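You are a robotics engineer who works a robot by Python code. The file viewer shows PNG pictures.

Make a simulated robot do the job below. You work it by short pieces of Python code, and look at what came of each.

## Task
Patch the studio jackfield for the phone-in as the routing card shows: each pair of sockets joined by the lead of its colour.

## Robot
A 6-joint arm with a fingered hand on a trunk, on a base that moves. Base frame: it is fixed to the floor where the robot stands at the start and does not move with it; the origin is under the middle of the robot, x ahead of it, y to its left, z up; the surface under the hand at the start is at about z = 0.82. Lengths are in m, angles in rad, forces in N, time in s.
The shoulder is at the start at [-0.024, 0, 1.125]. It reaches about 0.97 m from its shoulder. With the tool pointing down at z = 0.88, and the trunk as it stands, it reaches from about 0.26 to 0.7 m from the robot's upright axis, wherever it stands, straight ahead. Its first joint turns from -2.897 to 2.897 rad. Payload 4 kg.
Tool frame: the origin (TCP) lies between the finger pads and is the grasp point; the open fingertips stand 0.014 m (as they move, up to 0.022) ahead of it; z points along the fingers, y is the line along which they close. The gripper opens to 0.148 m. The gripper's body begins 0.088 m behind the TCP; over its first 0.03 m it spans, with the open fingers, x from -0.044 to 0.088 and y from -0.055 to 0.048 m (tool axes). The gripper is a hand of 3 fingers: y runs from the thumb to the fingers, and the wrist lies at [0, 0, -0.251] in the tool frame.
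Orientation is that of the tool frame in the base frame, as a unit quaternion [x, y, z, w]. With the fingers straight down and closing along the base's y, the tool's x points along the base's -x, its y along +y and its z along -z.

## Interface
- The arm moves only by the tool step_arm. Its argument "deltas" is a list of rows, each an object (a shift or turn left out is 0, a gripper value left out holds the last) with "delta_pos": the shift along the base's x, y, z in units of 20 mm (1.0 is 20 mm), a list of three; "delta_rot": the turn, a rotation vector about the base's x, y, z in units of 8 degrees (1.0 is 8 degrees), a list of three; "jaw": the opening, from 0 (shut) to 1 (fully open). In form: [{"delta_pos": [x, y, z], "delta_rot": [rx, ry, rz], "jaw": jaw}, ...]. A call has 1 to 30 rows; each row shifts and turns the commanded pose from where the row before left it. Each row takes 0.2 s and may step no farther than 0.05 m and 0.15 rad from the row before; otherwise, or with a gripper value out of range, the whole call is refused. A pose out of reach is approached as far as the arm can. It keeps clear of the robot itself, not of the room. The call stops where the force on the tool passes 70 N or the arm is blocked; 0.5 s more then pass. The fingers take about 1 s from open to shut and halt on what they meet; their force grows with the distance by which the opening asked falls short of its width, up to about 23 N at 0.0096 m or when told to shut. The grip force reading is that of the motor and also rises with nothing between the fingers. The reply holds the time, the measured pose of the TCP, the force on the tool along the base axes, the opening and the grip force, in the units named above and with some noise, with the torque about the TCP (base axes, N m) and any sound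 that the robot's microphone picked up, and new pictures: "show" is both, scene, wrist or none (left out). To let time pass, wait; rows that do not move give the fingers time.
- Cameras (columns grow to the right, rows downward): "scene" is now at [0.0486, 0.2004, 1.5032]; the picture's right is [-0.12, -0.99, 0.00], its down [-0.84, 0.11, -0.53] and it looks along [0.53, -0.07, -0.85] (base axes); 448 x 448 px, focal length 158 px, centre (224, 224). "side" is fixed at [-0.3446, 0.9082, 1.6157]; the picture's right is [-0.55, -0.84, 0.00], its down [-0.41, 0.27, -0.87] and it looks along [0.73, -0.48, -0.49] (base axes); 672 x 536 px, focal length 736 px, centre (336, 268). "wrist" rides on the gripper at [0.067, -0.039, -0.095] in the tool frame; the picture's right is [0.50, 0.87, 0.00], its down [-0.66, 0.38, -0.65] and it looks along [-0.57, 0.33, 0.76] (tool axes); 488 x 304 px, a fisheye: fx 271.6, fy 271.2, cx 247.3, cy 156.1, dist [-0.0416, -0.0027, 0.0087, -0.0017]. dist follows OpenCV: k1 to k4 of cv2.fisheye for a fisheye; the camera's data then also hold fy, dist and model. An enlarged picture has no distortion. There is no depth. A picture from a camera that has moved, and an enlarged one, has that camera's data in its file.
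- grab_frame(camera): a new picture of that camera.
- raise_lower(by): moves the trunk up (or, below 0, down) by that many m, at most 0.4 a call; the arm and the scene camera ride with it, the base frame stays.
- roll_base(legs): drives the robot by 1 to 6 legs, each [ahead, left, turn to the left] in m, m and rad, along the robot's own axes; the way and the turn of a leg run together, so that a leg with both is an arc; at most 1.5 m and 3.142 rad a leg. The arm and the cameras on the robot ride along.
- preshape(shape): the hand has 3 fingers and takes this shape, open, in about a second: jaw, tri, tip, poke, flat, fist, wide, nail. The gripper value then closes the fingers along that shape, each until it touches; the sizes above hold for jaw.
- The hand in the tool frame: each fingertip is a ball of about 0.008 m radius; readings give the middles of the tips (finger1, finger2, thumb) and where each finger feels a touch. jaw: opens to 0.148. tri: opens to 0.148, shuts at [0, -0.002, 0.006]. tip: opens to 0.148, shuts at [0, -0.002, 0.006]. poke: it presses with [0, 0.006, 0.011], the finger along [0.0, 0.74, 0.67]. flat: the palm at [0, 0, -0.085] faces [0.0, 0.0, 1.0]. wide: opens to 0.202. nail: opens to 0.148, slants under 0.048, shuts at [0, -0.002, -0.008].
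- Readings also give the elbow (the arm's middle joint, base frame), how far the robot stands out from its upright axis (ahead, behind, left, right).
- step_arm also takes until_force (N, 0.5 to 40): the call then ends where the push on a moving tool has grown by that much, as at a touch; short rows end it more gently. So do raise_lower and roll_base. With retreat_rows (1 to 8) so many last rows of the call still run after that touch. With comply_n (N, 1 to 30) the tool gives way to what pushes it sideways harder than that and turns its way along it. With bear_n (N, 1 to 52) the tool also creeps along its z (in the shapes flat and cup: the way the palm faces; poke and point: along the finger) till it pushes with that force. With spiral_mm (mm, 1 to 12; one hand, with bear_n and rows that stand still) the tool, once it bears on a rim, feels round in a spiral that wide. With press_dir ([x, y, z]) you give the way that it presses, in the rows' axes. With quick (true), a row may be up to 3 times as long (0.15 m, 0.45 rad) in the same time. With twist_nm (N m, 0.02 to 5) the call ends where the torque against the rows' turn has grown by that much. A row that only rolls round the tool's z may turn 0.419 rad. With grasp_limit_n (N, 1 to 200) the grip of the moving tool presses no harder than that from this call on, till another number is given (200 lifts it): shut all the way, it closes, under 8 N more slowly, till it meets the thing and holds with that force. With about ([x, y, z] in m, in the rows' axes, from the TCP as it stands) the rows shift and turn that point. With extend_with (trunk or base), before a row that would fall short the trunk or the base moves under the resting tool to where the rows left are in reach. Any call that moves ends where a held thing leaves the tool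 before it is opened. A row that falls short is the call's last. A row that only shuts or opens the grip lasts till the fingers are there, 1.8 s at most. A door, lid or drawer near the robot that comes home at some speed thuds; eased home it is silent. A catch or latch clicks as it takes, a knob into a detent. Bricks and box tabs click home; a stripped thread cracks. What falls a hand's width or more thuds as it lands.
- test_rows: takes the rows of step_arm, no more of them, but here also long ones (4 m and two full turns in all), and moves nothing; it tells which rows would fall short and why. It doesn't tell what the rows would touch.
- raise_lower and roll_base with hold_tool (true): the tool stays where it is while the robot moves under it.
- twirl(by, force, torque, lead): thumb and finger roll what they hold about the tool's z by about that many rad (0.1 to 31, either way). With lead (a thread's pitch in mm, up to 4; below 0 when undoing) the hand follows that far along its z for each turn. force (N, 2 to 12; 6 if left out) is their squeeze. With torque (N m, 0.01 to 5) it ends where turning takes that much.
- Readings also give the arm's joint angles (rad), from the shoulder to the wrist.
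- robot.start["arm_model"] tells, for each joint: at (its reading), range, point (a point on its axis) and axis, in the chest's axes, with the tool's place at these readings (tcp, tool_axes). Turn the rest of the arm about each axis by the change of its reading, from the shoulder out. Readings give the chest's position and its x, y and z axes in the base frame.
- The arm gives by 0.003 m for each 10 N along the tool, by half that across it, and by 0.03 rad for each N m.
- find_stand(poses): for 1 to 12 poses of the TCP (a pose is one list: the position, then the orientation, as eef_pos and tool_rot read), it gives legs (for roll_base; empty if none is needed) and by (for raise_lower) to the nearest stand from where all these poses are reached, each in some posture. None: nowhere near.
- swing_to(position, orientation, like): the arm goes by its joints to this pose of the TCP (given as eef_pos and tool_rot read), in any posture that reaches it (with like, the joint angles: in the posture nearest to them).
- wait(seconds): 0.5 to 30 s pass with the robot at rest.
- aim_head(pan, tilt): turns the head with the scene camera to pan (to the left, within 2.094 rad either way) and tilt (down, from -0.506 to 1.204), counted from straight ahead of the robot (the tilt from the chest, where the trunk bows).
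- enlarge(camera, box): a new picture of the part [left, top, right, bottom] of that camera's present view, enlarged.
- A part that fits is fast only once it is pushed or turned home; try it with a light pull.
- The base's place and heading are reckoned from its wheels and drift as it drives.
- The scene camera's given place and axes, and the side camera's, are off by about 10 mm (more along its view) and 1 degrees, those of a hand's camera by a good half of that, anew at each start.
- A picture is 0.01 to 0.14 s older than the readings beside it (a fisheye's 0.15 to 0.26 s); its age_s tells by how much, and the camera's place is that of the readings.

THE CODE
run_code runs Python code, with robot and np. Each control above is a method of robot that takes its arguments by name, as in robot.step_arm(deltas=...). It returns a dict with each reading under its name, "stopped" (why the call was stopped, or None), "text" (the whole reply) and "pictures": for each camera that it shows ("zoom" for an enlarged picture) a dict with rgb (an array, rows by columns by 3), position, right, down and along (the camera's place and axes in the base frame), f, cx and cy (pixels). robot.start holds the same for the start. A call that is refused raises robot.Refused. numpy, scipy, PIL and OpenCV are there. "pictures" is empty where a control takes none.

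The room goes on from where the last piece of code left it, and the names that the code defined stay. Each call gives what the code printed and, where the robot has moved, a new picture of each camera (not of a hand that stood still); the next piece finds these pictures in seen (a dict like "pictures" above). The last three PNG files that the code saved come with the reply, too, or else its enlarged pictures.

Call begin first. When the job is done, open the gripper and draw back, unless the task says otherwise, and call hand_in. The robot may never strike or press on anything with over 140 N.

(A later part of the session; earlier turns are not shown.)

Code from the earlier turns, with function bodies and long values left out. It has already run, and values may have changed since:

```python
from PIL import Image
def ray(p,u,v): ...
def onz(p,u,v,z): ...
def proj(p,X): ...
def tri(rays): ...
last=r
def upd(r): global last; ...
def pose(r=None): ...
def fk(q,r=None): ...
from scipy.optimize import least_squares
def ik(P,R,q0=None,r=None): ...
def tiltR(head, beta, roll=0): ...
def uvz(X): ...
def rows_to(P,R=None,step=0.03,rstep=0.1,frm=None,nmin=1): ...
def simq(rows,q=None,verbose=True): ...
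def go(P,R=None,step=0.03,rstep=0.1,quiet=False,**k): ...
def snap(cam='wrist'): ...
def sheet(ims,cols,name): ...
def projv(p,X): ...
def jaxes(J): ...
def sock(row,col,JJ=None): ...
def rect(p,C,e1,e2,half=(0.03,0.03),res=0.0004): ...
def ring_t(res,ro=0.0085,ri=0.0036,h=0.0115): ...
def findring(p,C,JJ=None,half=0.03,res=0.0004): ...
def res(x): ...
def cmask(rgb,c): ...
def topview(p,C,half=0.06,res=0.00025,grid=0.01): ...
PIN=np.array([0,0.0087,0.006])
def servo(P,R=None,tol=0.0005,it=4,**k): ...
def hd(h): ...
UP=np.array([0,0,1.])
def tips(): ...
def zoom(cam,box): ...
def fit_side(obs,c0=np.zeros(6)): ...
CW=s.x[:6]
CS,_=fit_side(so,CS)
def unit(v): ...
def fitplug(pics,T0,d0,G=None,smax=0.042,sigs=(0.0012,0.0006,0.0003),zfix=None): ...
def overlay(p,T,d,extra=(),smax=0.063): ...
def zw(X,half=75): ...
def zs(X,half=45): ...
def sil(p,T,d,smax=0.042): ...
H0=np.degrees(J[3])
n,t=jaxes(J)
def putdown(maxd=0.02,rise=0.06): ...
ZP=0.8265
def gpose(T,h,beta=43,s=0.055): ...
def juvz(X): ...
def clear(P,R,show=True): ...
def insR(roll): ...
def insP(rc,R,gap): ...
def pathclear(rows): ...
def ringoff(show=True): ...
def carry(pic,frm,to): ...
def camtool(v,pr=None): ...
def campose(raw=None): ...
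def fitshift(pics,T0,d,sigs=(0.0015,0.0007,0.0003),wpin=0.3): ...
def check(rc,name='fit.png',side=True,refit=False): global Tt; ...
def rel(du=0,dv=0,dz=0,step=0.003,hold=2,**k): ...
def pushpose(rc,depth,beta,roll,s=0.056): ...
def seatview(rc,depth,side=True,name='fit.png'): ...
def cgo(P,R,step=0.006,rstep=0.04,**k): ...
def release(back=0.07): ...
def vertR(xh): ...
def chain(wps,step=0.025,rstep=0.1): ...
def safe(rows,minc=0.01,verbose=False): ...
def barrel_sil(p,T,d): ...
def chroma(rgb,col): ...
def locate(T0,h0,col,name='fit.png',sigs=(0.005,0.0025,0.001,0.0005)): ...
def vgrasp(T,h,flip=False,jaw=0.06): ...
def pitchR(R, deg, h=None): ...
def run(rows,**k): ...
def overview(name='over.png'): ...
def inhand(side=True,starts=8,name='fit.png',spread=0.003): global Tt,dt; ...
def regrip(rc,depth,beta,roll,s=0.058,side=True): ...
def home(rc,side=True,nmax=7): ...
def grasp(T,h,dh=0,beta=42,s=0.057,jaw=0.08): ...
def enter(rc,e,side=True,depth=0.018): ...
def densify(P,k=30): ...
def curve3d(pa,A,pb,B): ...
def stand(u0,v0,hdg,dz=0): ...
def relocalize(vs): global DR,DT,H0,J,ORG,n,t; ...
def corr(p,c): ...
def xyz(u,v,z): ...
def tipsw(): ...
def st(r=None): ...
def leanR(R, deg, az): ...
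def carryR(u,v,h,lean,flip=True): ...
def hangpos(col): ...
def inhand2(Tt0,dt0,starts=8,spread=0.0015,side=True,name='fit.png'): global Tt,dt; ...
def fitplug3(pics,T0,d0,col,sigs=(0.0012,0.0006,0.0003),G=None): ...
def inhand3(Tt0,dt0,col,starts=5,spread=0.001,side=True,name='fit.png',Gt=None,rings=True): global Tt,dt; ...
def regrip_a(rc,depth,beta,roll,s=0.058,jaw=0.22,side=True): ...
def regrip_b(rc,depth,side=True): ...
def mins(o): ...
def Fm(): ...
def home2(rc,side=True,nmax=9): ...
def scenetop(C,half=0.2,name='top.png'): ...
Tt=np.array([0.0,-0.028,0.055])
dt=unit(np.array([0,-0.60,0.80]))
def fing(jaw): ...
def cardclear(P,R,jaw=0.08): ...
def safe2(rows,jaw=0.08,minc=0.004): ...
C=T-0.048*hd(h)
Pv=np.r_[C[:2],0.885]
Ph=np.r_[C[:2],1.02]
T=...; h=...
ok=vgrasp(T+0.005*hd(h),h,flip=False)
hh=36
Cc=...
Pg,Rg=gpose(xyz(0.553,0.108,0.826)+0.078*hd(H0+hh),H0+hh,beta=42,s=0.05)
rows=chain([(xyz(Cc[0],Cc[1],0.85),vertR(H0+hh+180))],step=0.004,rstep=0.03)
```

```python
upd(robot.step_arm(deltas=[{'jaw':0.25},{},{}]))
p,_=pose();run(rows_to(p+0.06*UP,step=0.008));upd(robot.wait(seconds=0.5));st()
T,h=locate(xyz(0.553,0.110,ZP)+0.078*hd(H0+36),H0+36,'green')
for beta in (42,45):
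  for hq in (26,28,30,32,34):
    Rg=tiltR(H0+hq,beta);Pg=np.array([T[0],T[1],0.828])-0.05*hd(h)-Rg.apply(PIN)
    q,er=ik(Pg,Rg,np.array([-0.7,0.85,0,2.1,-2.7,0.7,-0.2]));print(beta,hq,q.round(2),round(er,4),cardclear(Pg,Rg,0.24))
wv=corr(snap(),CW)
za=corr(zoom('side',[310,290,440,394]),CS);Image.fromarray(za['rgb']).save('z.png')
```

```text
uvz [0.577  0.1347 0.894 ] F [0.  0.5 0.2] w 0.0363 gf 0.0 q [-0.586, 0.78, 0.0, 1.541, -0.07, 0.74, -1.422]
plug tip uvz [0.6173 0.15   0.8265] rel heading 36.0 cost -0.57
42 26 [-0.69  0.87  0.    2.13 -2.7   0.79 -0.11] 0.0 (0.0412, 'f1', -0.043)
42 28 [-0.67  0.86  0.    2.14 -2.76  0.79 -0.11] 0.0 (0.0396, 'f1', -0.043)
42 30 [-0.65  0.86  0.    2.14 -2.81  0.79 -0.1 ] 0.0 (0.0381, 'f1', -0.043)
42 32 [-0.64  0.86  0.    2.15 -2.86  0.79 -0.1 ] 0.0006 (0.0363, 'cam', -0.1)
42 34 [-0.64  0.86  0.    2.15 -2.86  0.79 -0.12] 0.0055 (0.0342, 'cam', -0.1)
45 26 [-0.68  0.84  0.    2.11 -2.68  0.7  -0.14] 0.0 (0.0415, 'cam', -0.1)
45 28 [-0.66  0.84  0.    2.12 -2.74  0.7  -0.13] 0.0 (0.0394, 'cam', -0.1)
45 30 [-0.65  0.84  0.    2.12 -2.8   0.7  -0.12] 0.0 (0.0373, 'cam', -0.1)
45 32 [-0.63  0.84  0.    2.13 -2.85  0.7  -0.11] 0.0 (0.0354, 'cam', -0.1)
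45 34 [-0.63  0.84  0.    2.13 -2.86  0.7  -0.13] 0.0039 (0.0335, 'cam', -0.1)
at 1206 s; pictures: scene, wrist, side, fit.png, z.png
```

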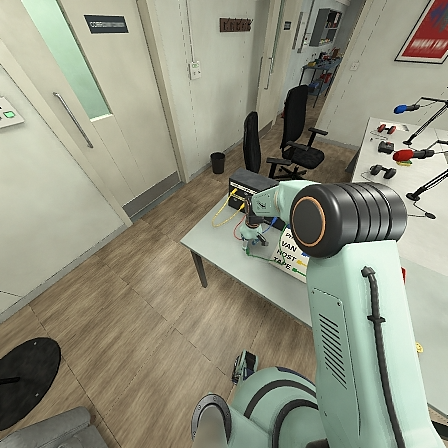

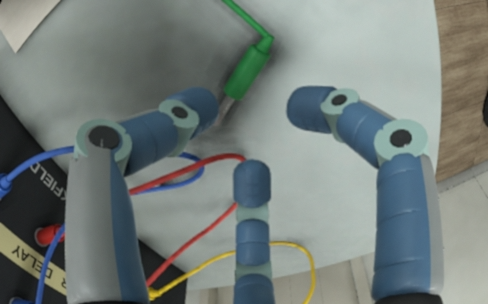

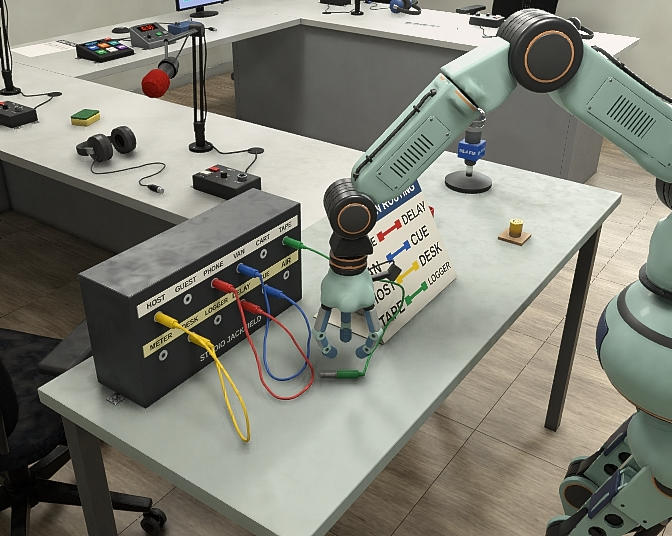

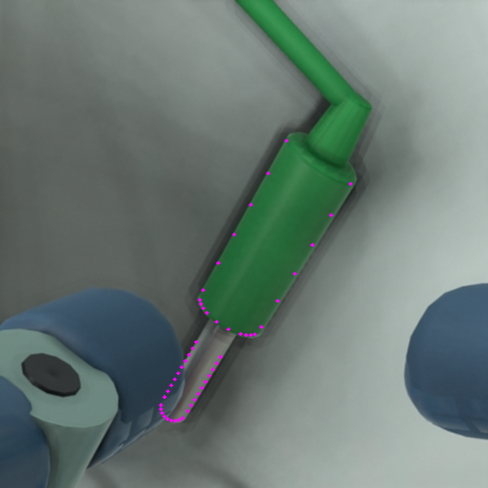

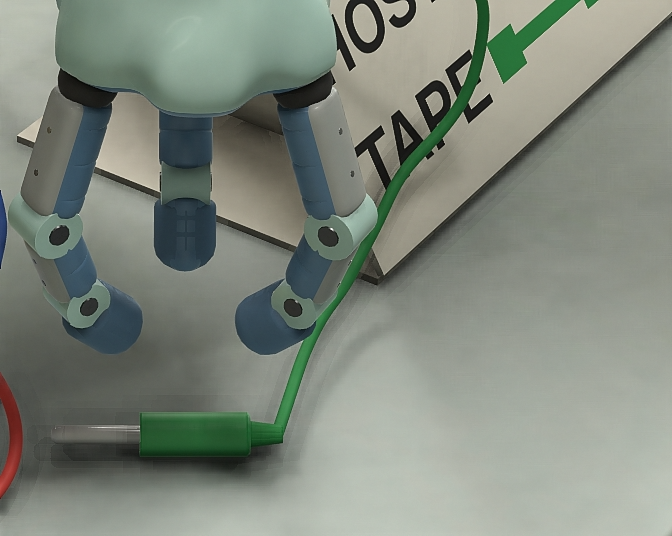

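```python
X0=T-0.078*hd(h);X0[2]=0.827
print(projv(za,X0),projv(wv,X0))
def lineres(pic,X0,X1,a,b):
    p0,p1=projv(pic,X0),projv(pic,X1);v1=unit(np.r_[p1-p0,0]);v2=unit(np.r_[np.array(b)-np.array(a),0]).astype(float)
    return np.arctan2(np.cross(v1,v2)[2],v1@v2)
def dirv(x): return np.cos(x[1])*hd(H0+np.degrees(x[0]))+np.sin(x[1])*UP
s_=least_squares(lambda x:[lineres(za,X0,X0+0.035*dirv(x),(281,428),(312,338)),lineres(wv,X0,X0+0.035*dirv(x),(268,39),(227,0))],[-1.3,0.3])
print(np.degrees(s_.x),s_.fun);dc=dirv(s_.x)
for s0 in (0.046,0.05,0.054):
    Rg=tiltR(H0+31,42);Pg=np.array([T[0],T[1],0.828])-s0*hd(h)-Rg.apply(PIN)
    for jaw in (0.22,0.1):
        o=[]
        for nm,c,r_ in fing(jaw):
            if nm!='f1': continue
            Y=Pg+Rg.apply(c);k=np.clip((Y-X0)@dc,0,0.1);D=Y-X0-k*dc;o.append((round(float(np.linalg.norm(D)-r_-0.0025),4),round(float(c[2]),3),(uvz(D)*1000).round(0)))
        print(s0,jaw,min(o,key=lambda x:x[0]))
```

```text
[278.0354 433.2366] [270.9028  35.4159]
[-72.0389  13.8715] [-0.  0.]
0.046 0.22 (-0.0112, -0.031, array([2., 2., 3.]))
0.046 0.1 (-0.0074, -0.031, array([3., 3., 7.]))
0.05 0.22 (-0.0123, -0.031, array([-1.,  0.,  3.]))
0.05 0.1 (-0.0086, -0.031, array([-1.,  2.,  7.]))
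0.054 0.22 (-0.014, -0.025, array([-0.,  0.,  1.]))
0.054 0.1 (-0.0098, -0.025, array([0., 2., 5.]))
at 1206 s; pictures: none, as the robot has not moved
```

```python
HQ=H0+30.5;SG=0.052
Rg=tiltR(HQ,42);Pg=np.array([T[0],T[1],0.828])-SG*hd(h)-Rg.apply(PIN)
p,Rr=pose()
rows=chain([(xyz(0.56,0.16,0.97),Rr),(xyz(0.555,0.17,0.97),tiltR(H0,60)),(xyz(0.555,0.16,0.95),tiltR(H0+10,44)),(Pg+0.07*UP+0.02*t,tiltR(H0+27,42)),(Pg+0.035*UP,Rg)],step=0.012,rstep=0.1)
if safe2(rows,0.25):
    run(rows);upd(robot.wait(seconds=0.5));st();T,h=locate(T,h,'green')
```

```text
card (0.0469, 'f1', -0.043) {'table': (0.038, 'f1t')} ik 0.0 end q [-0.66  0.76  0.    2.19 -2.8   0.74 -0.12] min|q5| 0.57
uvz [0.5741 0.1287 0.8752] F [ 0.2 -0.  -0.2] w 0.0363 gf 0.1 q [-0.66, 0.763, 0.0, 2.182, -2.789, 0.737, -0.138]
plug tip uvz [0.6178 0.148  0.8265] rel heading 35.8 cost -0.5
at 1213 s; pictures: scene, wrist, side, fit.png
```

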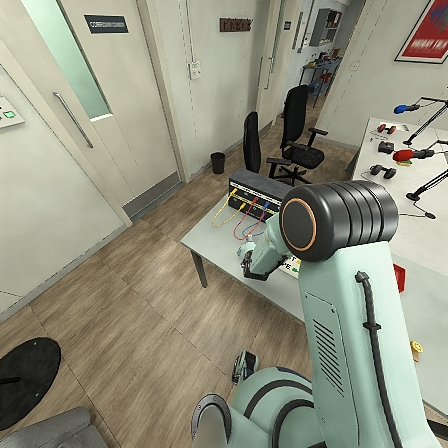

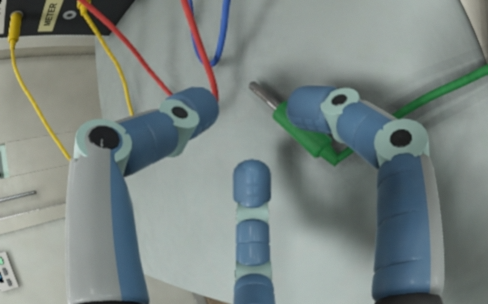

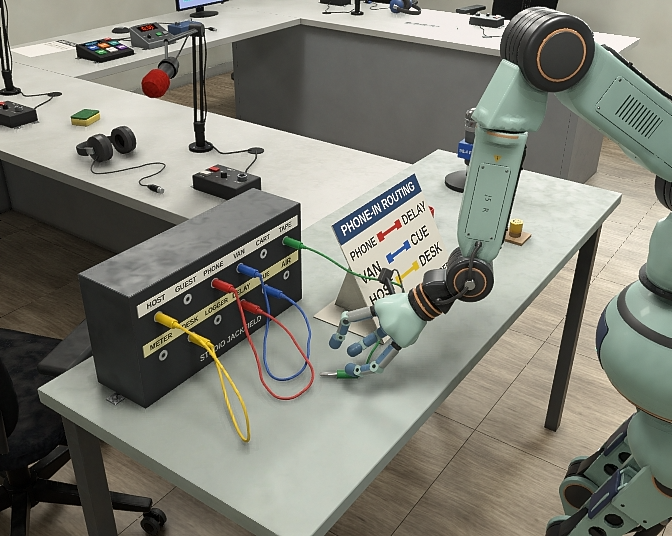

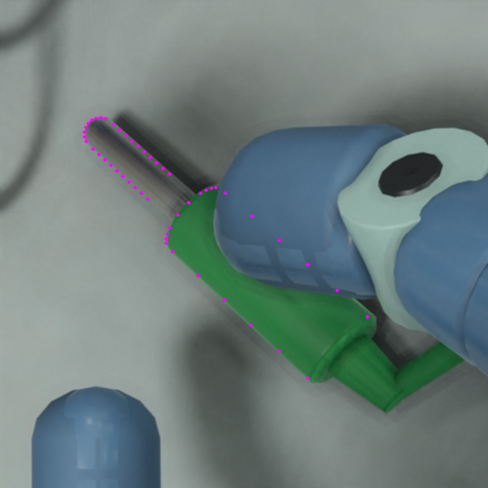

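```python
Rg=tiltR(HQ,42);P=np.array([T[0],T[1],0.828])-SG*hd(h)-Rg.apply(PIN)
upd(robot.step_arm(deltas=[{'jaw':0.225},{},{}]))
cgo(P+0.018*UP,Rg,step=0.004)
p,_=campose();e=P+0.018*UP-p;e[2]=0;print('lateral err mm',uvz(e)*1000)
p,_=pose();run(rows_to(p+0.6*e-0.008*UP,step=0.003),until_force=3)
if not last['stopped']: rel(dz=-0.016,step=0.0015,hold=0,until_force=3)
st();print(tipsw());upd(robot.wait(seconds=0.5))
T2,h2=locate(T,h,'green')
za=corr(zoom('side',[300,320,410,408]),CS);Image.fromarray(za['rgb']).save('z.png')
```

```text
lateral err mm [-1.0319 -0.6883  0.    ]
STOPPED stopped in row 7: the force on the tool changed by as much as was asked; the commanded pos
uvz [0.5738 0.1254 0.8413] F [ 1.1 -0.1  2. ] w 0.0344 gf 0.0 q [-0.648, 0.855, 0.0, 2.154, -2.833, 0.796, -0.093]
   > touch: [[0.019, 0.016, 0.014], -, -]
   > stopped in row 7: the force on the tool changed by as much as was asked; the commanded pose now lies on the row's line, as far alo
[[0.5813 0.105  0.8281]
 [0.5592 0.1422 0.8284]
 [0.5928 0.1361 0.8562]]
plug tip uvz [0.6179 0.1478 0.8265] rel heading 35.6 cost -0.6
at 1219 s; pictures: scene, wrist, side, fit.png, z.png
```

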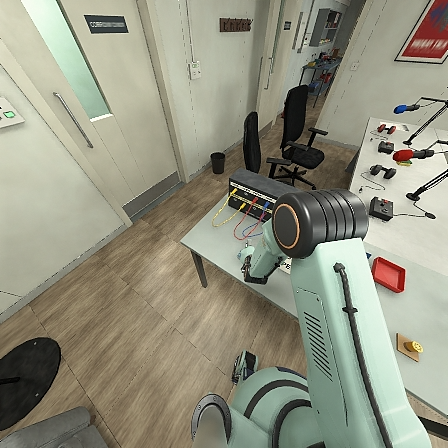

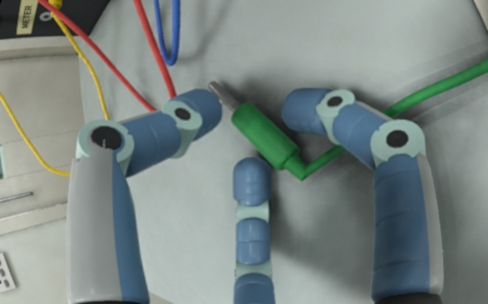

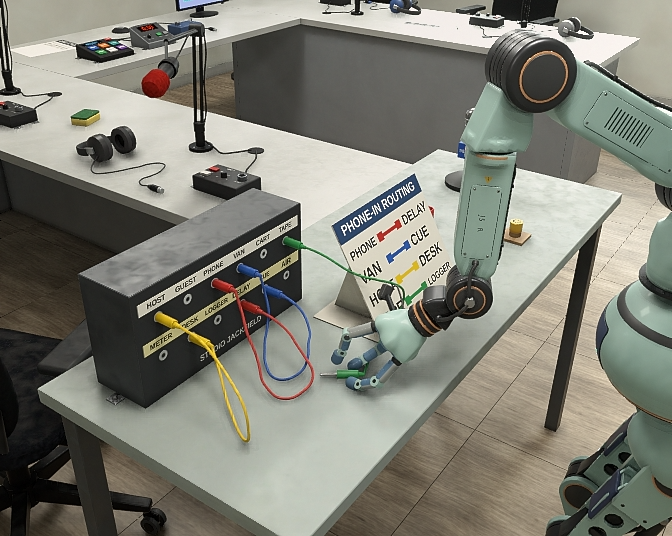

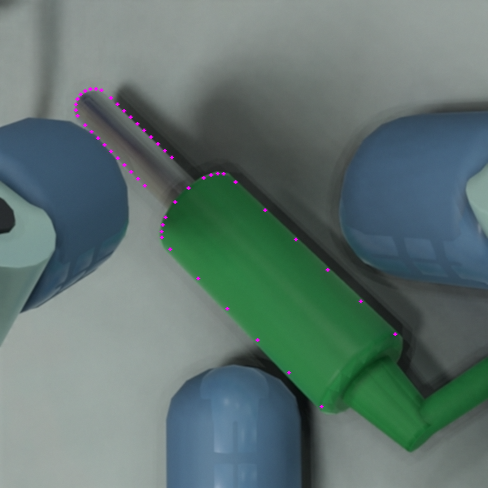

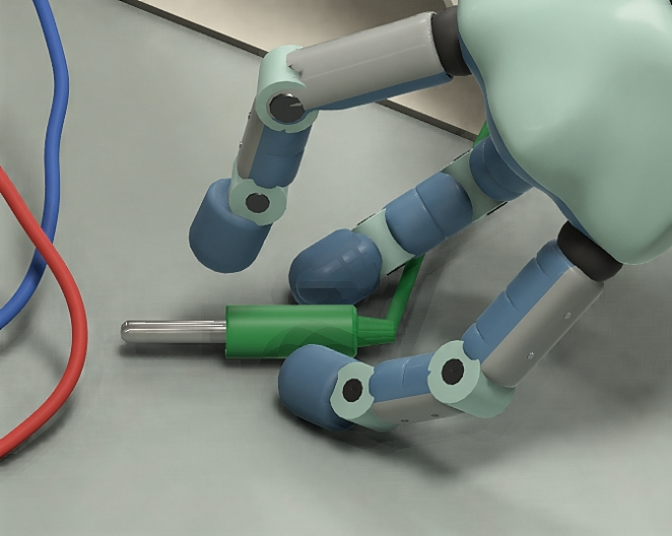

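```python
for j,dz in [(0.19,-0.0011),(0.155,-0.0013),(0.12,-0.0011)]:
    upd(robot.step_arm(deltas=[{'jaw':j,'delta_pos':[0,0,dz/0.02]},{},{}]))
st();tips()
upd(robot.step_arm(deltas=[{'jaw':0.08},{},{},{}]));st();tips()
if last['grip_force']>5:
    rel(dz=0.017,step=0.003);st();tips()
    inhand3([0,-0.027,0.050],[0,-0.62,0.78],'green',rings=False,side=False,Gt=[0,0.0065,0.006],starts=3)
```

```text
uvz [0.5741 0.1253 0.8379] F [ 0.2 -0.1 -0.2] w 0.0166 gf 3.9 q [-0.648, 0.864, 0.0, 2.152, -2.836, 0.803, -0.089]
   > touch: [[0.0073, 0.0038, 0.0049], [-0.0063, 0.0052, 0.0045], [0.0001, -0.0033, 0.0071]]
w 0.0166 gf 3.9 tips [[0.0123, 0.0052, 0.0034], [-0.013, 0.0035, 0.0052], [-0.0002, -0.0095, 0.0032]] r [0.0134 0.0135 0.0095]
uvz [0.5739 0.1253 0.838 ] F [ 0.1  0.  -0.2] w 0.0124 gf 4.2 q [-0.648, 0.864, 0.0, 2.152, -2.836, 0.805, -0.089]
   > touch: [[0.0069, 0.0054, 0.006], [-0.0075, 0.0054, 0.0051], [0.0001, -0.0038, 0.0075]]
w 0.0124 gf 4.2 tips [[0.0129, 0.0038, 0.0052], [-0.013, 0.0035, 0.0052], [0.0002, -0.0083, 0.0025]] r [0.0134 0.0135 0.0083]
at 1223 s; pictures: scene, wrist, side
```

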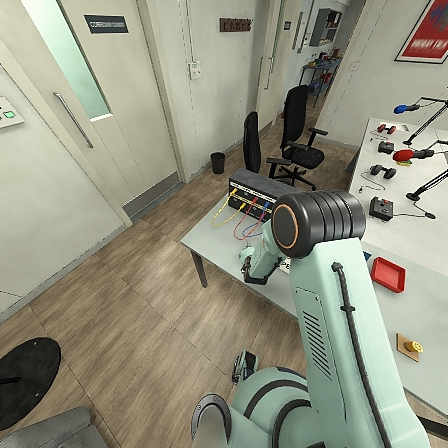

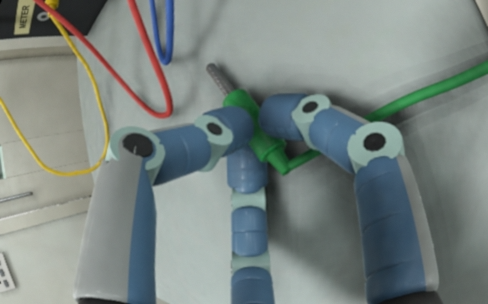

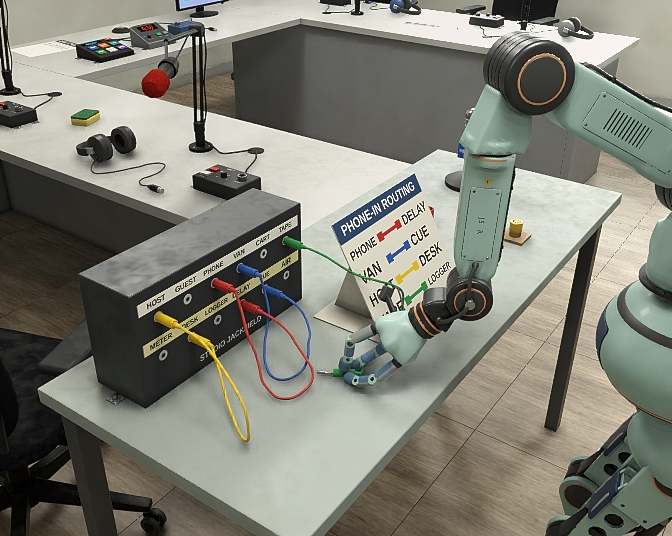

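```python
upd(robot.step_arm(deltas=[{'jaw':0.058},{},{},{}]));st();tips()
rel(dz=0.017,step=0.003);st();tips()
inhand3([0,-0.029,0.052],[0,-0.62,0.78],'green',rings=False,side=False,Gt=[0,0.0065,0.006],starts=3)
```

```text
uvz [0.5738 0.1261 0.8374] F [-0.   0.2  1.2] w 0.0103 gf 4.7 q [-0.648, 0.862, 0.0, 2.154, -2.836, 0.805, -0.089]
   > touch: [[0.0055, 0.0029, 0.0078], [-0.0067, 0.0036, 0.0074], -]
w 0.0103 gf 4.7 tips [[0.011, 0.0018, 0.0048], [-0.0112, 0.0019, 0.0063], [-0.0003, -0.0069, 0.0025]] r [0.0111 0.0114 0.0069]
STOPPED stopped in row 3: the held thing left the tool; the commanded pose is now the measured one
uvz [0.5747 0.1243 0.8425] F [-0.2 -0.7  4.9] w 0.0096 gf 0.1 q [-0.646, 0.853, 0.0, 2.157, -2.836, 0.799, -0.091]
   > touch: [[0.0057, 0.0085, 0.0082], [-0.007, 0.0084, 0.0083], -]
   > stopped in row 3: the held thing left the tool; the commanded pose is now the measured one
w 0.0096 gf 0.1 tips [[0.0116, 0.0065, 0.0059], [-0.0112, 0.006, 0.0062], [-0.0008, -0.0122, 0.0058]] r [0.0133 0.0127 0.0122]
[ 0.0028 -0.0265  0.0503] [-0.006  -0.6341  0.7733] -0.731
[ 0.0024 -0.0264  0.0513] [-0.0079 -0.6331  0.774 ] -0.748
[ 0.0025 -0.0264  0.051 ] [-0.0105 -0.631   0.7757] -0.746
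tip tool [ 0.0024 -0.0264  0.0513] d tool [-0.0079 -0.6331  0.774 ] | d uvz [ 0.8574  0.5127 -0.0457] cost -0.75 tip-sock [-170.2033  132.6839 -148.1231]
at 1226 s; pictures: scene, wrist, side, fit.png
```

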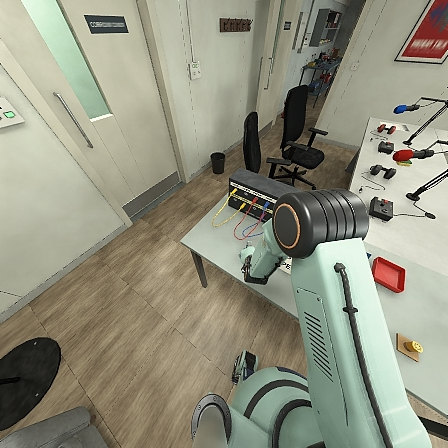

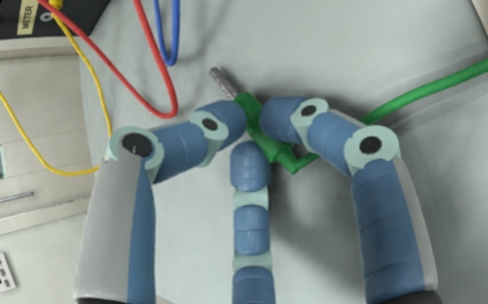

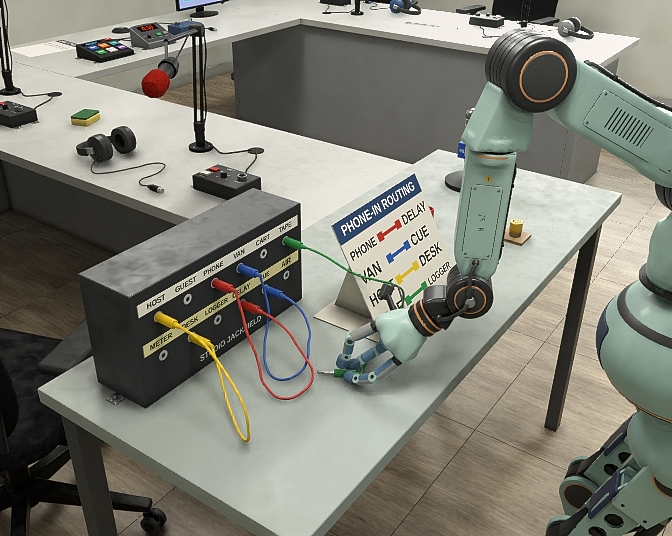

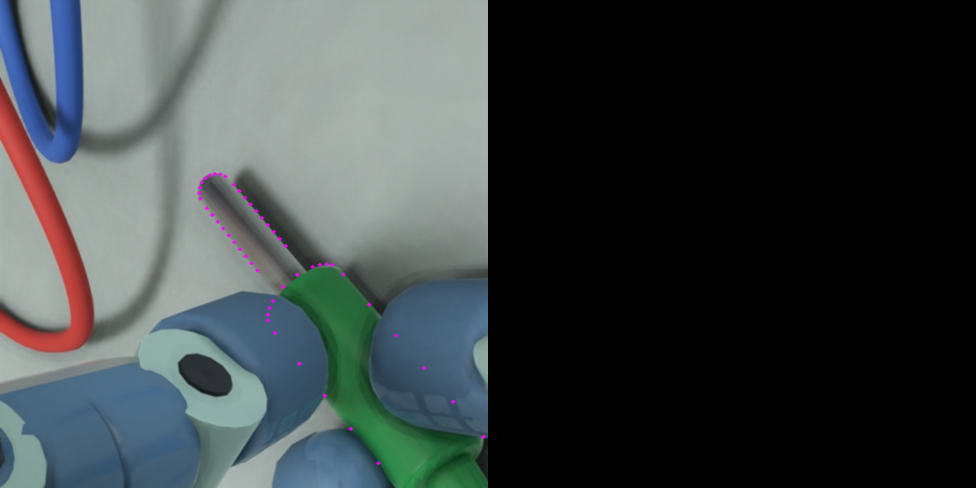

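```python
upd(robot.step_arm(deltas=[{'jaw':0.16,'delta_pos':[0,0,0.002/0.02]},{'jaw':0.23,'delta_pos':[0,0,0.002/0.02]},{},{}]));upd(robot.wait(seconds=0.5));st()
T,h=locate(T,h,'green')
```

```text
uvz [0.5758 0.1254 0.8454] F [-0.4  0.1  0.3] w 0.0353 gf 0.1 q [-0.642, 0.846, 0.0, 2.159, -2.838, 0.792, -0.093]
plug tip uvz [0.6266 0.1448 0.8265] rel heading 29.3 cost -0.63
at 1227 s; pictures: scene, wrist, side, fit.png
```

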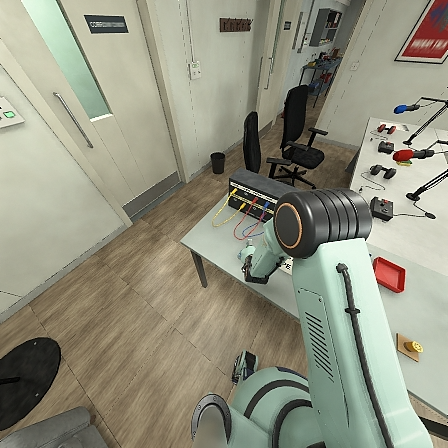

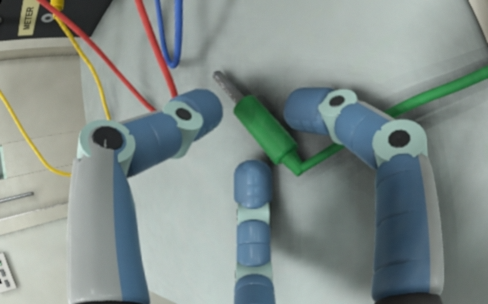

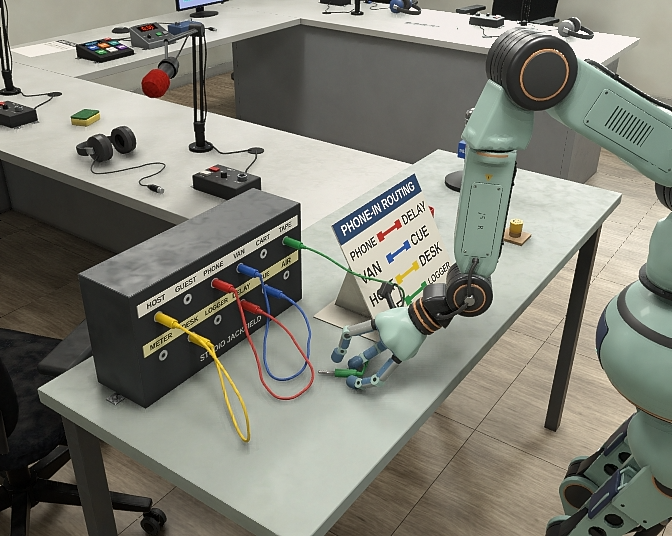

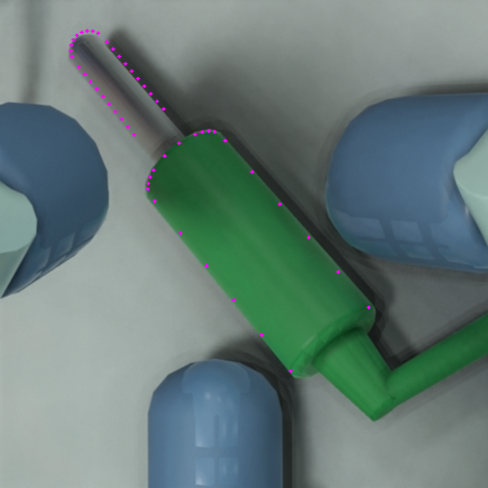

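```python
SG=0.054;Rg=tiltR(h,42);P=np.array([T[0],T[1],0.828])-SG*hd(h)-Rg.apply(PIN)
print(ik(P,Rg))
cgo(P+0.010*UP,Rg,step=0.003)
p,_=campose();e=P+0.010*UP-p;e[2]=0;print('lateral err mm',uvz(e)*1000)
p,_=pose();run(rows_to(p+0.6*e-0.001*UP,step=0.003))
rel(dz=-0.012,step=0.0015,hold=0,until_force=3);st();print(tipsw()[:,2])
for j,dz in [(0.19,-0.0018),(0.155,-0.0018)]:
    upd(robot.step_arm(deltas=[{'jaw':j,'delta_pos':[0,0,dz/0.02]},{},{}]));st();print(tipsw()[:,2])
upd(robot.step_arm(deltas=[{'jaw':0.08,'delta_pos':[0,0,-0.0013/0.02]},{},{},{}]));st();tips();print(tipsw()[:,2])
```

```text
(array([-0.6511,  0.8625,  0.    ,  2.1392, -2.8037,  0.7905, -0.1002]), np.float64(1.7533192241481368e-13))
lateral err mm [1.3515 0.8163 0.    ]
STOPPED stopped in row 7: the force on the tool changed by as much as was asked; the commanded pos
uvz [0.5763 0.1278 0.8411] F [ 0.3 -0.2  2.4] w 0.0334 gf 0.1 q [-0.651, 0.857, 0.0, 2.143, -2.808, 0.789, -0.098]
   > touch: [[0.0177, 0.0155, 0.0153], [-0.0186, 0.016, 0.0155], -]
   > stopped in row 7: the force on the tool changed by as much as was asked; the commanded pose now lies on the row's line, as far alo
[0.828  0.828  0.8548]
uvz [0.5777 0.1263 0.8406] F [0.1 0.2 0.8] w 0.0277 gf 0.1 q [-0.648, 0.859, 0.0, 2.142, -2.813, 0.792, -0.096]
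   > touch: [[0.0178, 0.0162, 0.0141], [-0.017, 0.016, 0.014], -]
[0.8286 0.8276 0.8524]
uvz [0.5777 0.1268 0.8394] F [ 0.3 -0.1  0.8] w 0.023 gf 0.1 q [-0.649, 0.862, 0.0, 2.142, -2.813, 0.796, -0.094]
   > touch: [[0.0173, 0.0146, 0.0123], [-0.0156, 0.0158, 0.0127], -]
[0.8289 0.8286 0.8506]
uvz [0.5778 0.1258 0.8372] F [0.1 0.4 2. ] w 0.0123 gf 0.1 q [-0.649, 0.867, 0.0, 2.14, -2.813, 0.796, -0.094]
   > touch: [[0.0104, 0.0082, 0.008], [-0.0099, 0.0091, 0.0089], -]
w 0.0123 gf 0.1 tips [[0.0134, 0.0052, 0.0061], [-0.0144, 0.0057, 0.0067], [-0.0002, -0.0148, 0.0062]] r [0.0144 0.0155 0.0148]
[0.8292 0.8285 0.8441]
at 1234 s; pictures: scene, wrist, side
```

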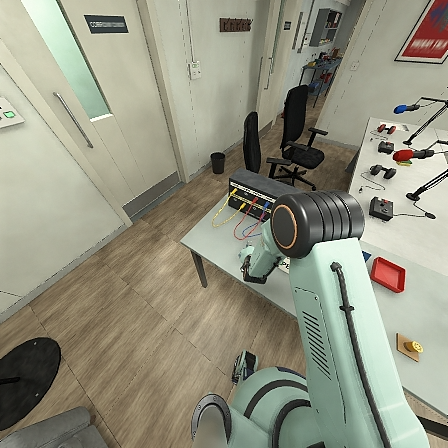

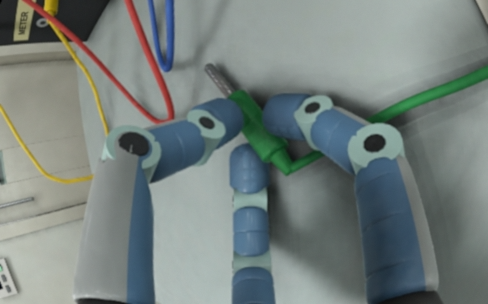

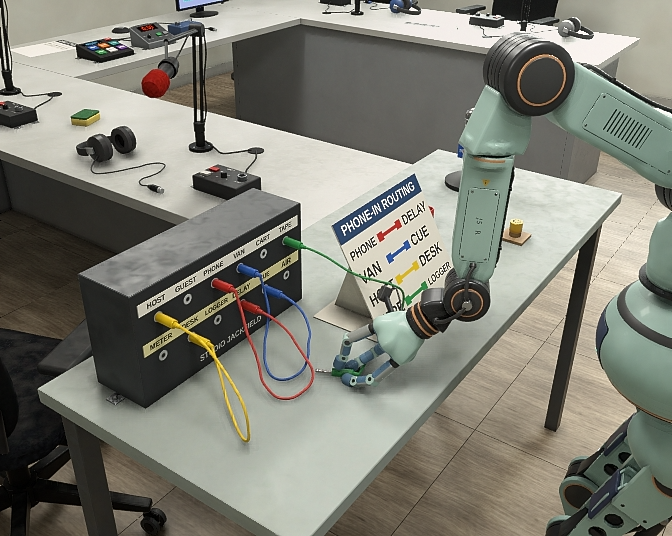

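```python
upd(robot.step_arm(deltas=[{'jaw':0.056},{},{},{},{}]));st();tips();print(tipsw()[:,2])
```

```text
uvz [0.5775 0.128  0.8366] F [0.2 0.3 1.1] w 0.0112 gf 8.6 q [-0.649, 0.869, 0.0, 2.14, -2.813, 0.796, -0.094]
   > touch: [[0.0065, 0.005, 0.0066], [-0.0069, 0.0047, 0.0068], [0.0, -0.0041, 0.0083]]
w 0.0112 gf 8.6 tips [[0.0138, 0.005, 0.0048], [-0.0129, 0.0035, 0.0058], [0.0008, -0.0087, 0.0044]] r [0.0147 0.0134 0.0087]
[0.8296 0.8302 0.8401]
at 1235 s; pictures: scene, wrist, side
```

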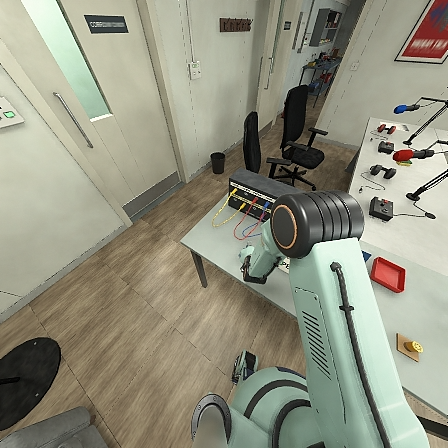

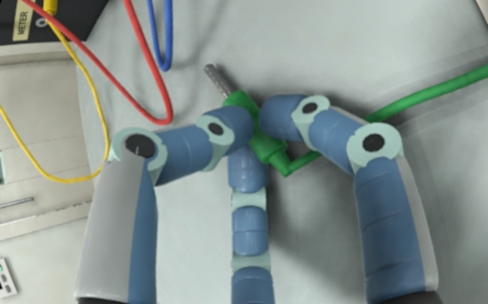

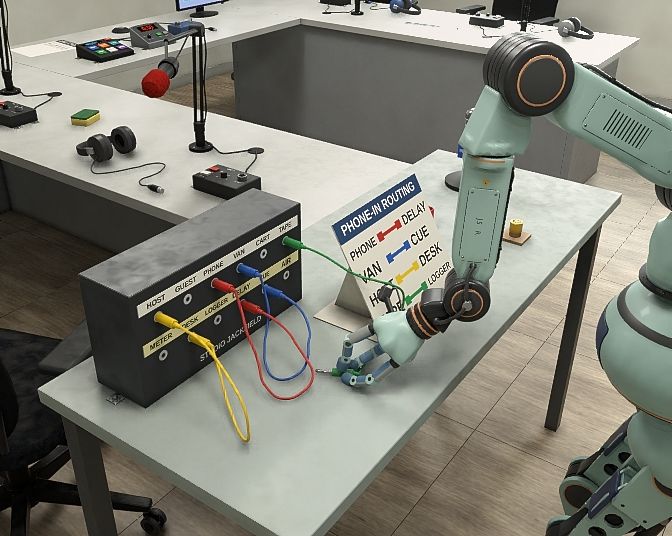

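```python
rel(dz=0.017,step=0.003);st();tips()
upd(robot.wait(seconds=1.5));st()
inhand3([0,-0.029,0.052],[0,-0.62,0.78],'green',rings=False,side=False,Gt=[0,0.0065,0.006],starts=3)
```

```text
uvz [0.5784 0.1253 0.8523] F [-0.  -0.3 -0.1] w 0.0097 gf 2.9 q [-0.649, 0.824, 0.0, 2.155, -2.805, 0.77, -0.106]
   > touch: [[0.0074, 0.0051, 0.0059], [-0.0072, 0.0054, 0.0058], [0.0004, -0.0037, 0.0091]]
w 0.0097 gf 2.9 tips [[0.0131, 0.0043, 0.006], [-0.0135, 0.0051, 0.006], [0.0008, -0.0087, 0.0044]] r [0.0138 0.0144 0.0087]
uvz [0.5784 0.1253 0.8523] F [ 0.1 -0.1 -0.2] w 0.0096 gf 3.9 q [-0.649, 0.824, 0.0, 2.155, -2.805, 0.77, -0.106]
   > touch: [[0.0068, 0.0052, 0.0056], [-0.0067, 0.0045, 0.0065], [0.0002, -0.003, 0.0073]]
[ 0.     -0.0314  0.05  ] [-0.0192 -0.6582  0.7526] -0.49
[-0.0001 -0.0313  0.05  ] [-0.0215 -0.6552  0.7551] -0.49
[ 0.0038 -0.0263  0.0527] [ 0.0336 -0.5706  0.8205] -0.796
tip tool [ 0.0038 -0.0263  0.0527] d tool [ 0.0336 -0.5706  0.8205] | d uvz [ 0.8806  0.4575 -0.1232] cost -0.8 tip-sock [-164.2974  132.0292 -138.0059]
at 1239 s; pictures: scene, wrist, side, fit.png
```

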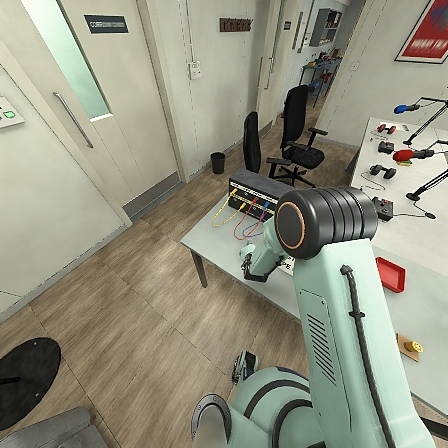

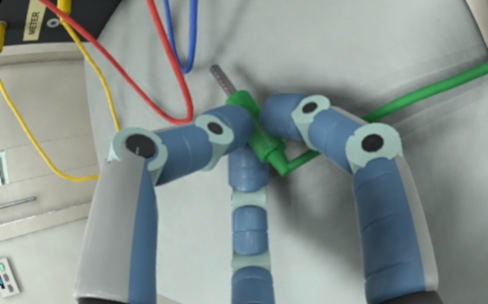

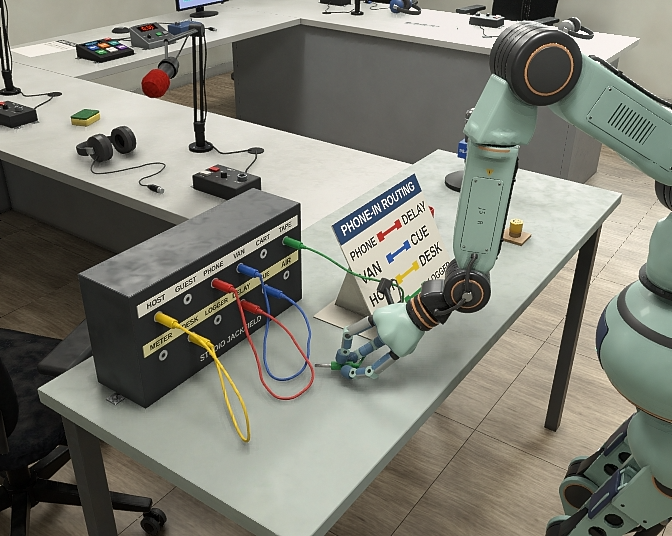

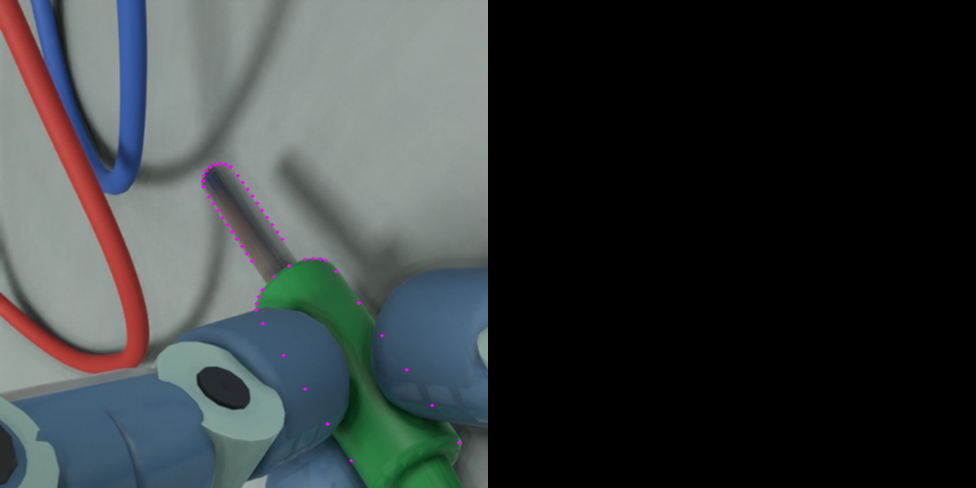

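```python
RC=(1,3);R=insR(-10)
p,R0=pose()
rows=chain([(xyz(0.555,0.14,0.862),tiltR(H0+20,41)),(xyz(0.535,0.19,0.868),tiltR(H0+8,39)),(xyz(0.545,0.245,0.875),insR(0))],step=0.005,rstep=0.04)
if safe2(rows):
    run(rows);st();tips()
```

```text
card (0.0491, 'cam', -0.1) {'table': (0.018, 'f1t')} ik 0.0 end q [-1.04  0.98  0.    1.69 -1.7   0.92 -0.53] min|q5| 0.78
STOPPED stopped in row 14: the held thing left the tool; the commanded pose is now the measured on
uvz [0.5429 0.1689 0.8657] F [ 1.  -0.6  0.5] w 0.0087 gf 0.1 q [-0.906, 0.852, 0.0, 2.042, -2.164, 0.812, -0.255]
   > touch: [[0.0069, 0.007, 0.0075], [-0.0067, 0.0066, 0.0065], -]
   > stopped in row 14: the held thing left the tool; the commanded pose is now the measured one
w 0.0087 gf 0.1 tips [[0.0132, 0.0069, 0.0068], [-0.0138, 0.0068, 0.007], [0.0005, -0.0113, 0.0066]] r [0.0149 0.0154 0.0113]
at 1242 s; pictures: scene, wrist, side
```

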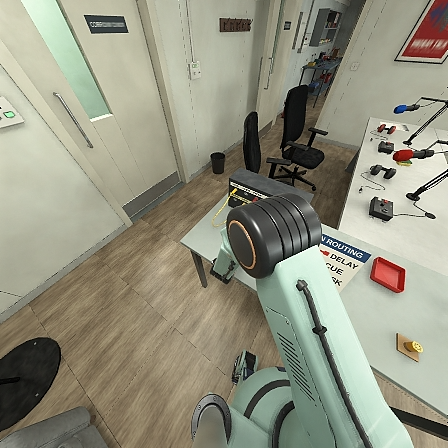

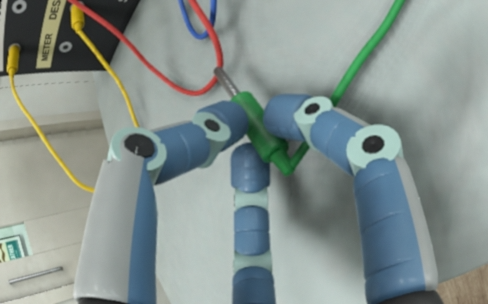

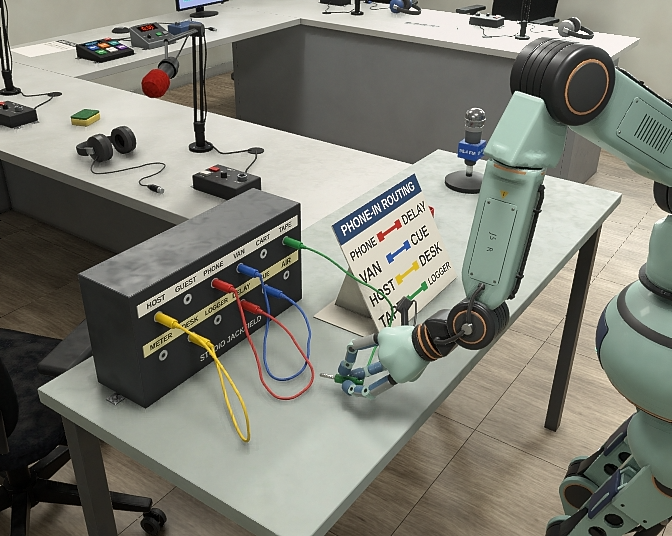

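```python
for i in range(3):
    upd(robot.wait(seconds=2));st()
    inhand3([0.003,-0.023,0.054],[0.02,-0.56,0.83],'green',rings=False,side=False,Gt=[0,0.008,0.007],starts=2)
```

```text
uvz [0.542  0.1687 0.8653] F [ 0.   0.  -0.1] w 0.0084 gf 0.1 q [-0.908, 0.852, 0.0, 2.042, -2.164, 0.812, -0.255]
   > touch: [[0.0067, 0.006, 0.0079], [-0.0065, 0.0065, 0.0066], -]
[ 0.0025 -0.0242  0.0535] [ 0.0139 -0.5603  0.8282] -0.812
[ 0.0025 -0.0242  0.0535] [ 0.0141 -0.5605  0.828 ] -0.812
tip tool [ 0.0025 -0.0242  0.0535] d tool [ 0.0139 -0.5603  0.8282] | d uvz [ 0.9731  0.2076 -0.1003] cost -0.81 tip-sock [-196.6371  -32.6172  -49.1104]
uvz [0.5419 0.1687 0.8653] F [ 0.  -0.1 -0.3] w 0.0085 gf 0.1 q [-0.908, 0.852, 0.0, 2.042, -2.164, 0.812, -0.255]
   > touch: [[0.0068, 0.006, 0.0063], [-0.0068, 0.0061, 0.0063], -]
[ 0.0015 -0.0246  0.0536] [-0.0022 -0.5635  0.8261] -0.815
[ 0.0015 -0.0246  0.0536] [-0.0024 -0.5633  0.8262] -0.814
tip tool [ 0.0015 -0.0246  0.0536] d tool [-0.0022 -0.5635  0.8261] | d uvz [ 0.9699  0.2234 -0.0964] cost -0.81 tip-sock [-196.5959  -31.5692  -48.8993]
uvz [0.5419 0.1687 0.8653] F [ 0.  -0.1 -0.4] w 0.0083 gf 0.2 q [-0.908, 0.852, 0.0, 2.042, -2.164, 0.812, -0.255]
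   > touch: [[0.0069, 0.0058, 0.0067], [-0.0071, 0.006, 0.0058], -]
[ 0.0018 -0.0245  0.0533] [ 0.001  -0.5647  0.8253] -0.811
[ 0.0018 -0.0245  0.0533] [ 0.001  -0.5649  0.8251] -0.81
tip tool [ 0.0018 -0.0245  0.0533] d tool [ 0.001  -0.5647  0.8253] | d uvz [ 0.9708  0.2203 -0.095 ] cost -0.81 tip-sock [-196.8053  -31.9736  -48.7495]
at 1248 s; pictures: scene, wrist, side, fit.png
```

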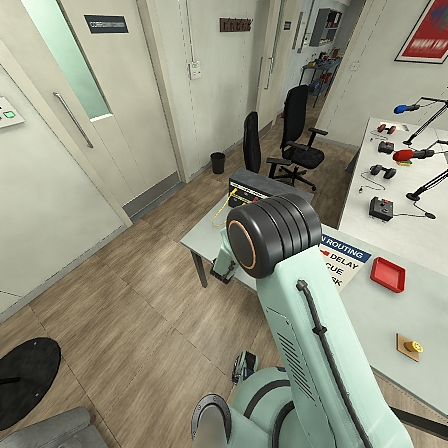

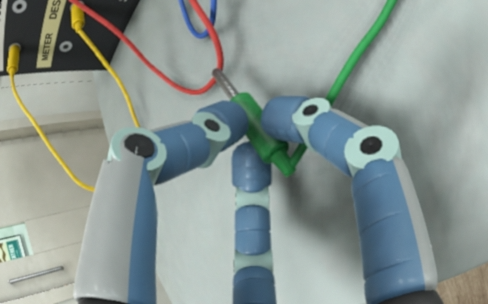

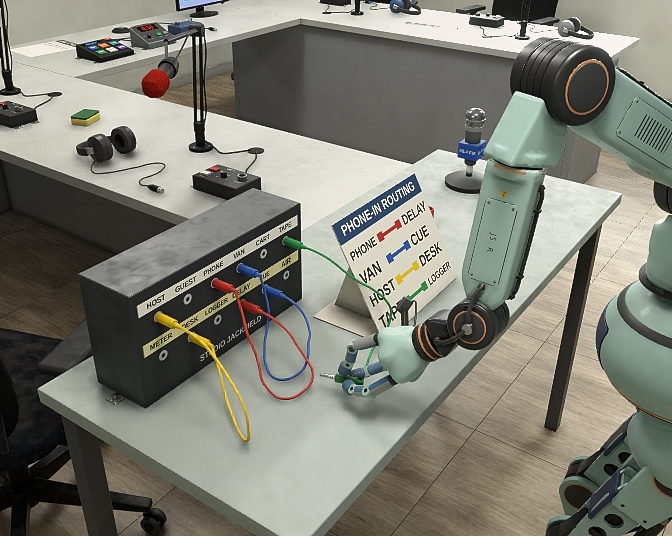

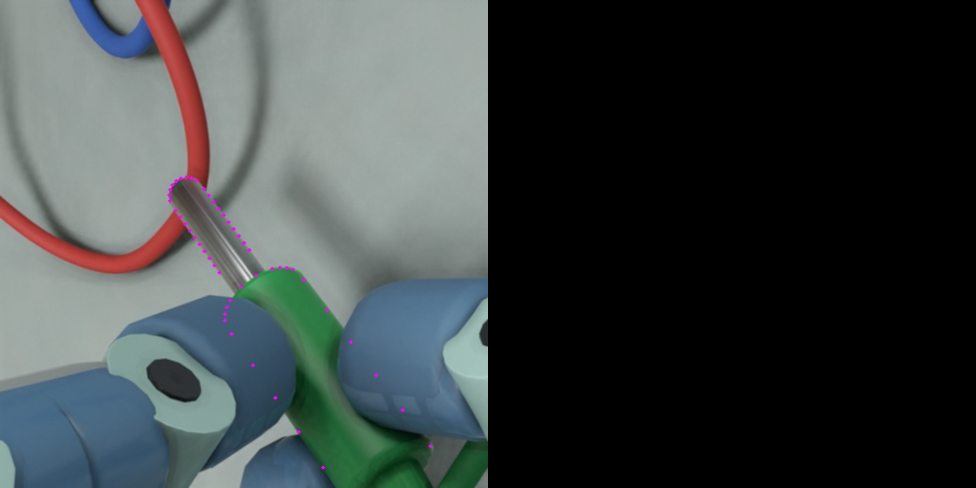

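```python
R=insR(-12)
rows=chain([(xyz(0.555,0.195,0.895),tiltR(H0+4,37)),(xyz(0.58,0.235,0.912),insR(-5)),(insP(RC,R,0.125)+0.04*t+0.003*UP,R)],step=0.005,rstep=0.04)
if safe2(rows):
    run(rows);st();tips();upd(robot.wait(seconds=0.5));e,d=inhand3(Tt,dt,'green',starts=3)
```

```text
card (0.1213, 'f1', -0.043) {'table': (0.033, 'f1d')} ik 0.0 end q [-0.97  1.02  0.    1.42 -1.47  0.98 -1.04] min|q5| 0.81
uvz [0.6144 0.2549 0.9115] F [0.1 1.4 0. ] w 0.0083 gf 0.2 q [-0.969, 1.021, 0.0, 1.428, -1.482, 0.977, -1.033]
   > touch: [[0.007, 0.0063, 0.0063], [-0.0072, 0.0062, 0.0061], -]
w 0.0083 gf 0.2 tips [[0.0122, 0.0058, 0.0062], [-0.0113, 0.0063, 0.0055], [0.0005, -0.0113, 0.0066]] r [0.0135 0.0129 0.0113]
rings [(1, 1)] hand offset mm [-0.61  2.27  1.19] rms px 0.01
[ 0.0014 -0.0235  0.0522] [ 0.0109 -0.5825  0.8128] -1.407
[ 0.0014 -0.0235  0.0521] [ 0.0102 -0.5831  0.8123] -1.407
[ 0.0014 -0.0235  0.0522] [ 0.0107 -0.5825  0.8128] -1.407
tip tool [ 0.0014 -0.0235  0.0522] d tool [ 0.0109 -0.5825  0.8128] | d uvz [0.9998 0.0017 0.0219] cost -1.41 tip-sock [-125.6169   41.3643    2.3403]
at 1255 s; pictures: scene, wrist, side, fit.png
```

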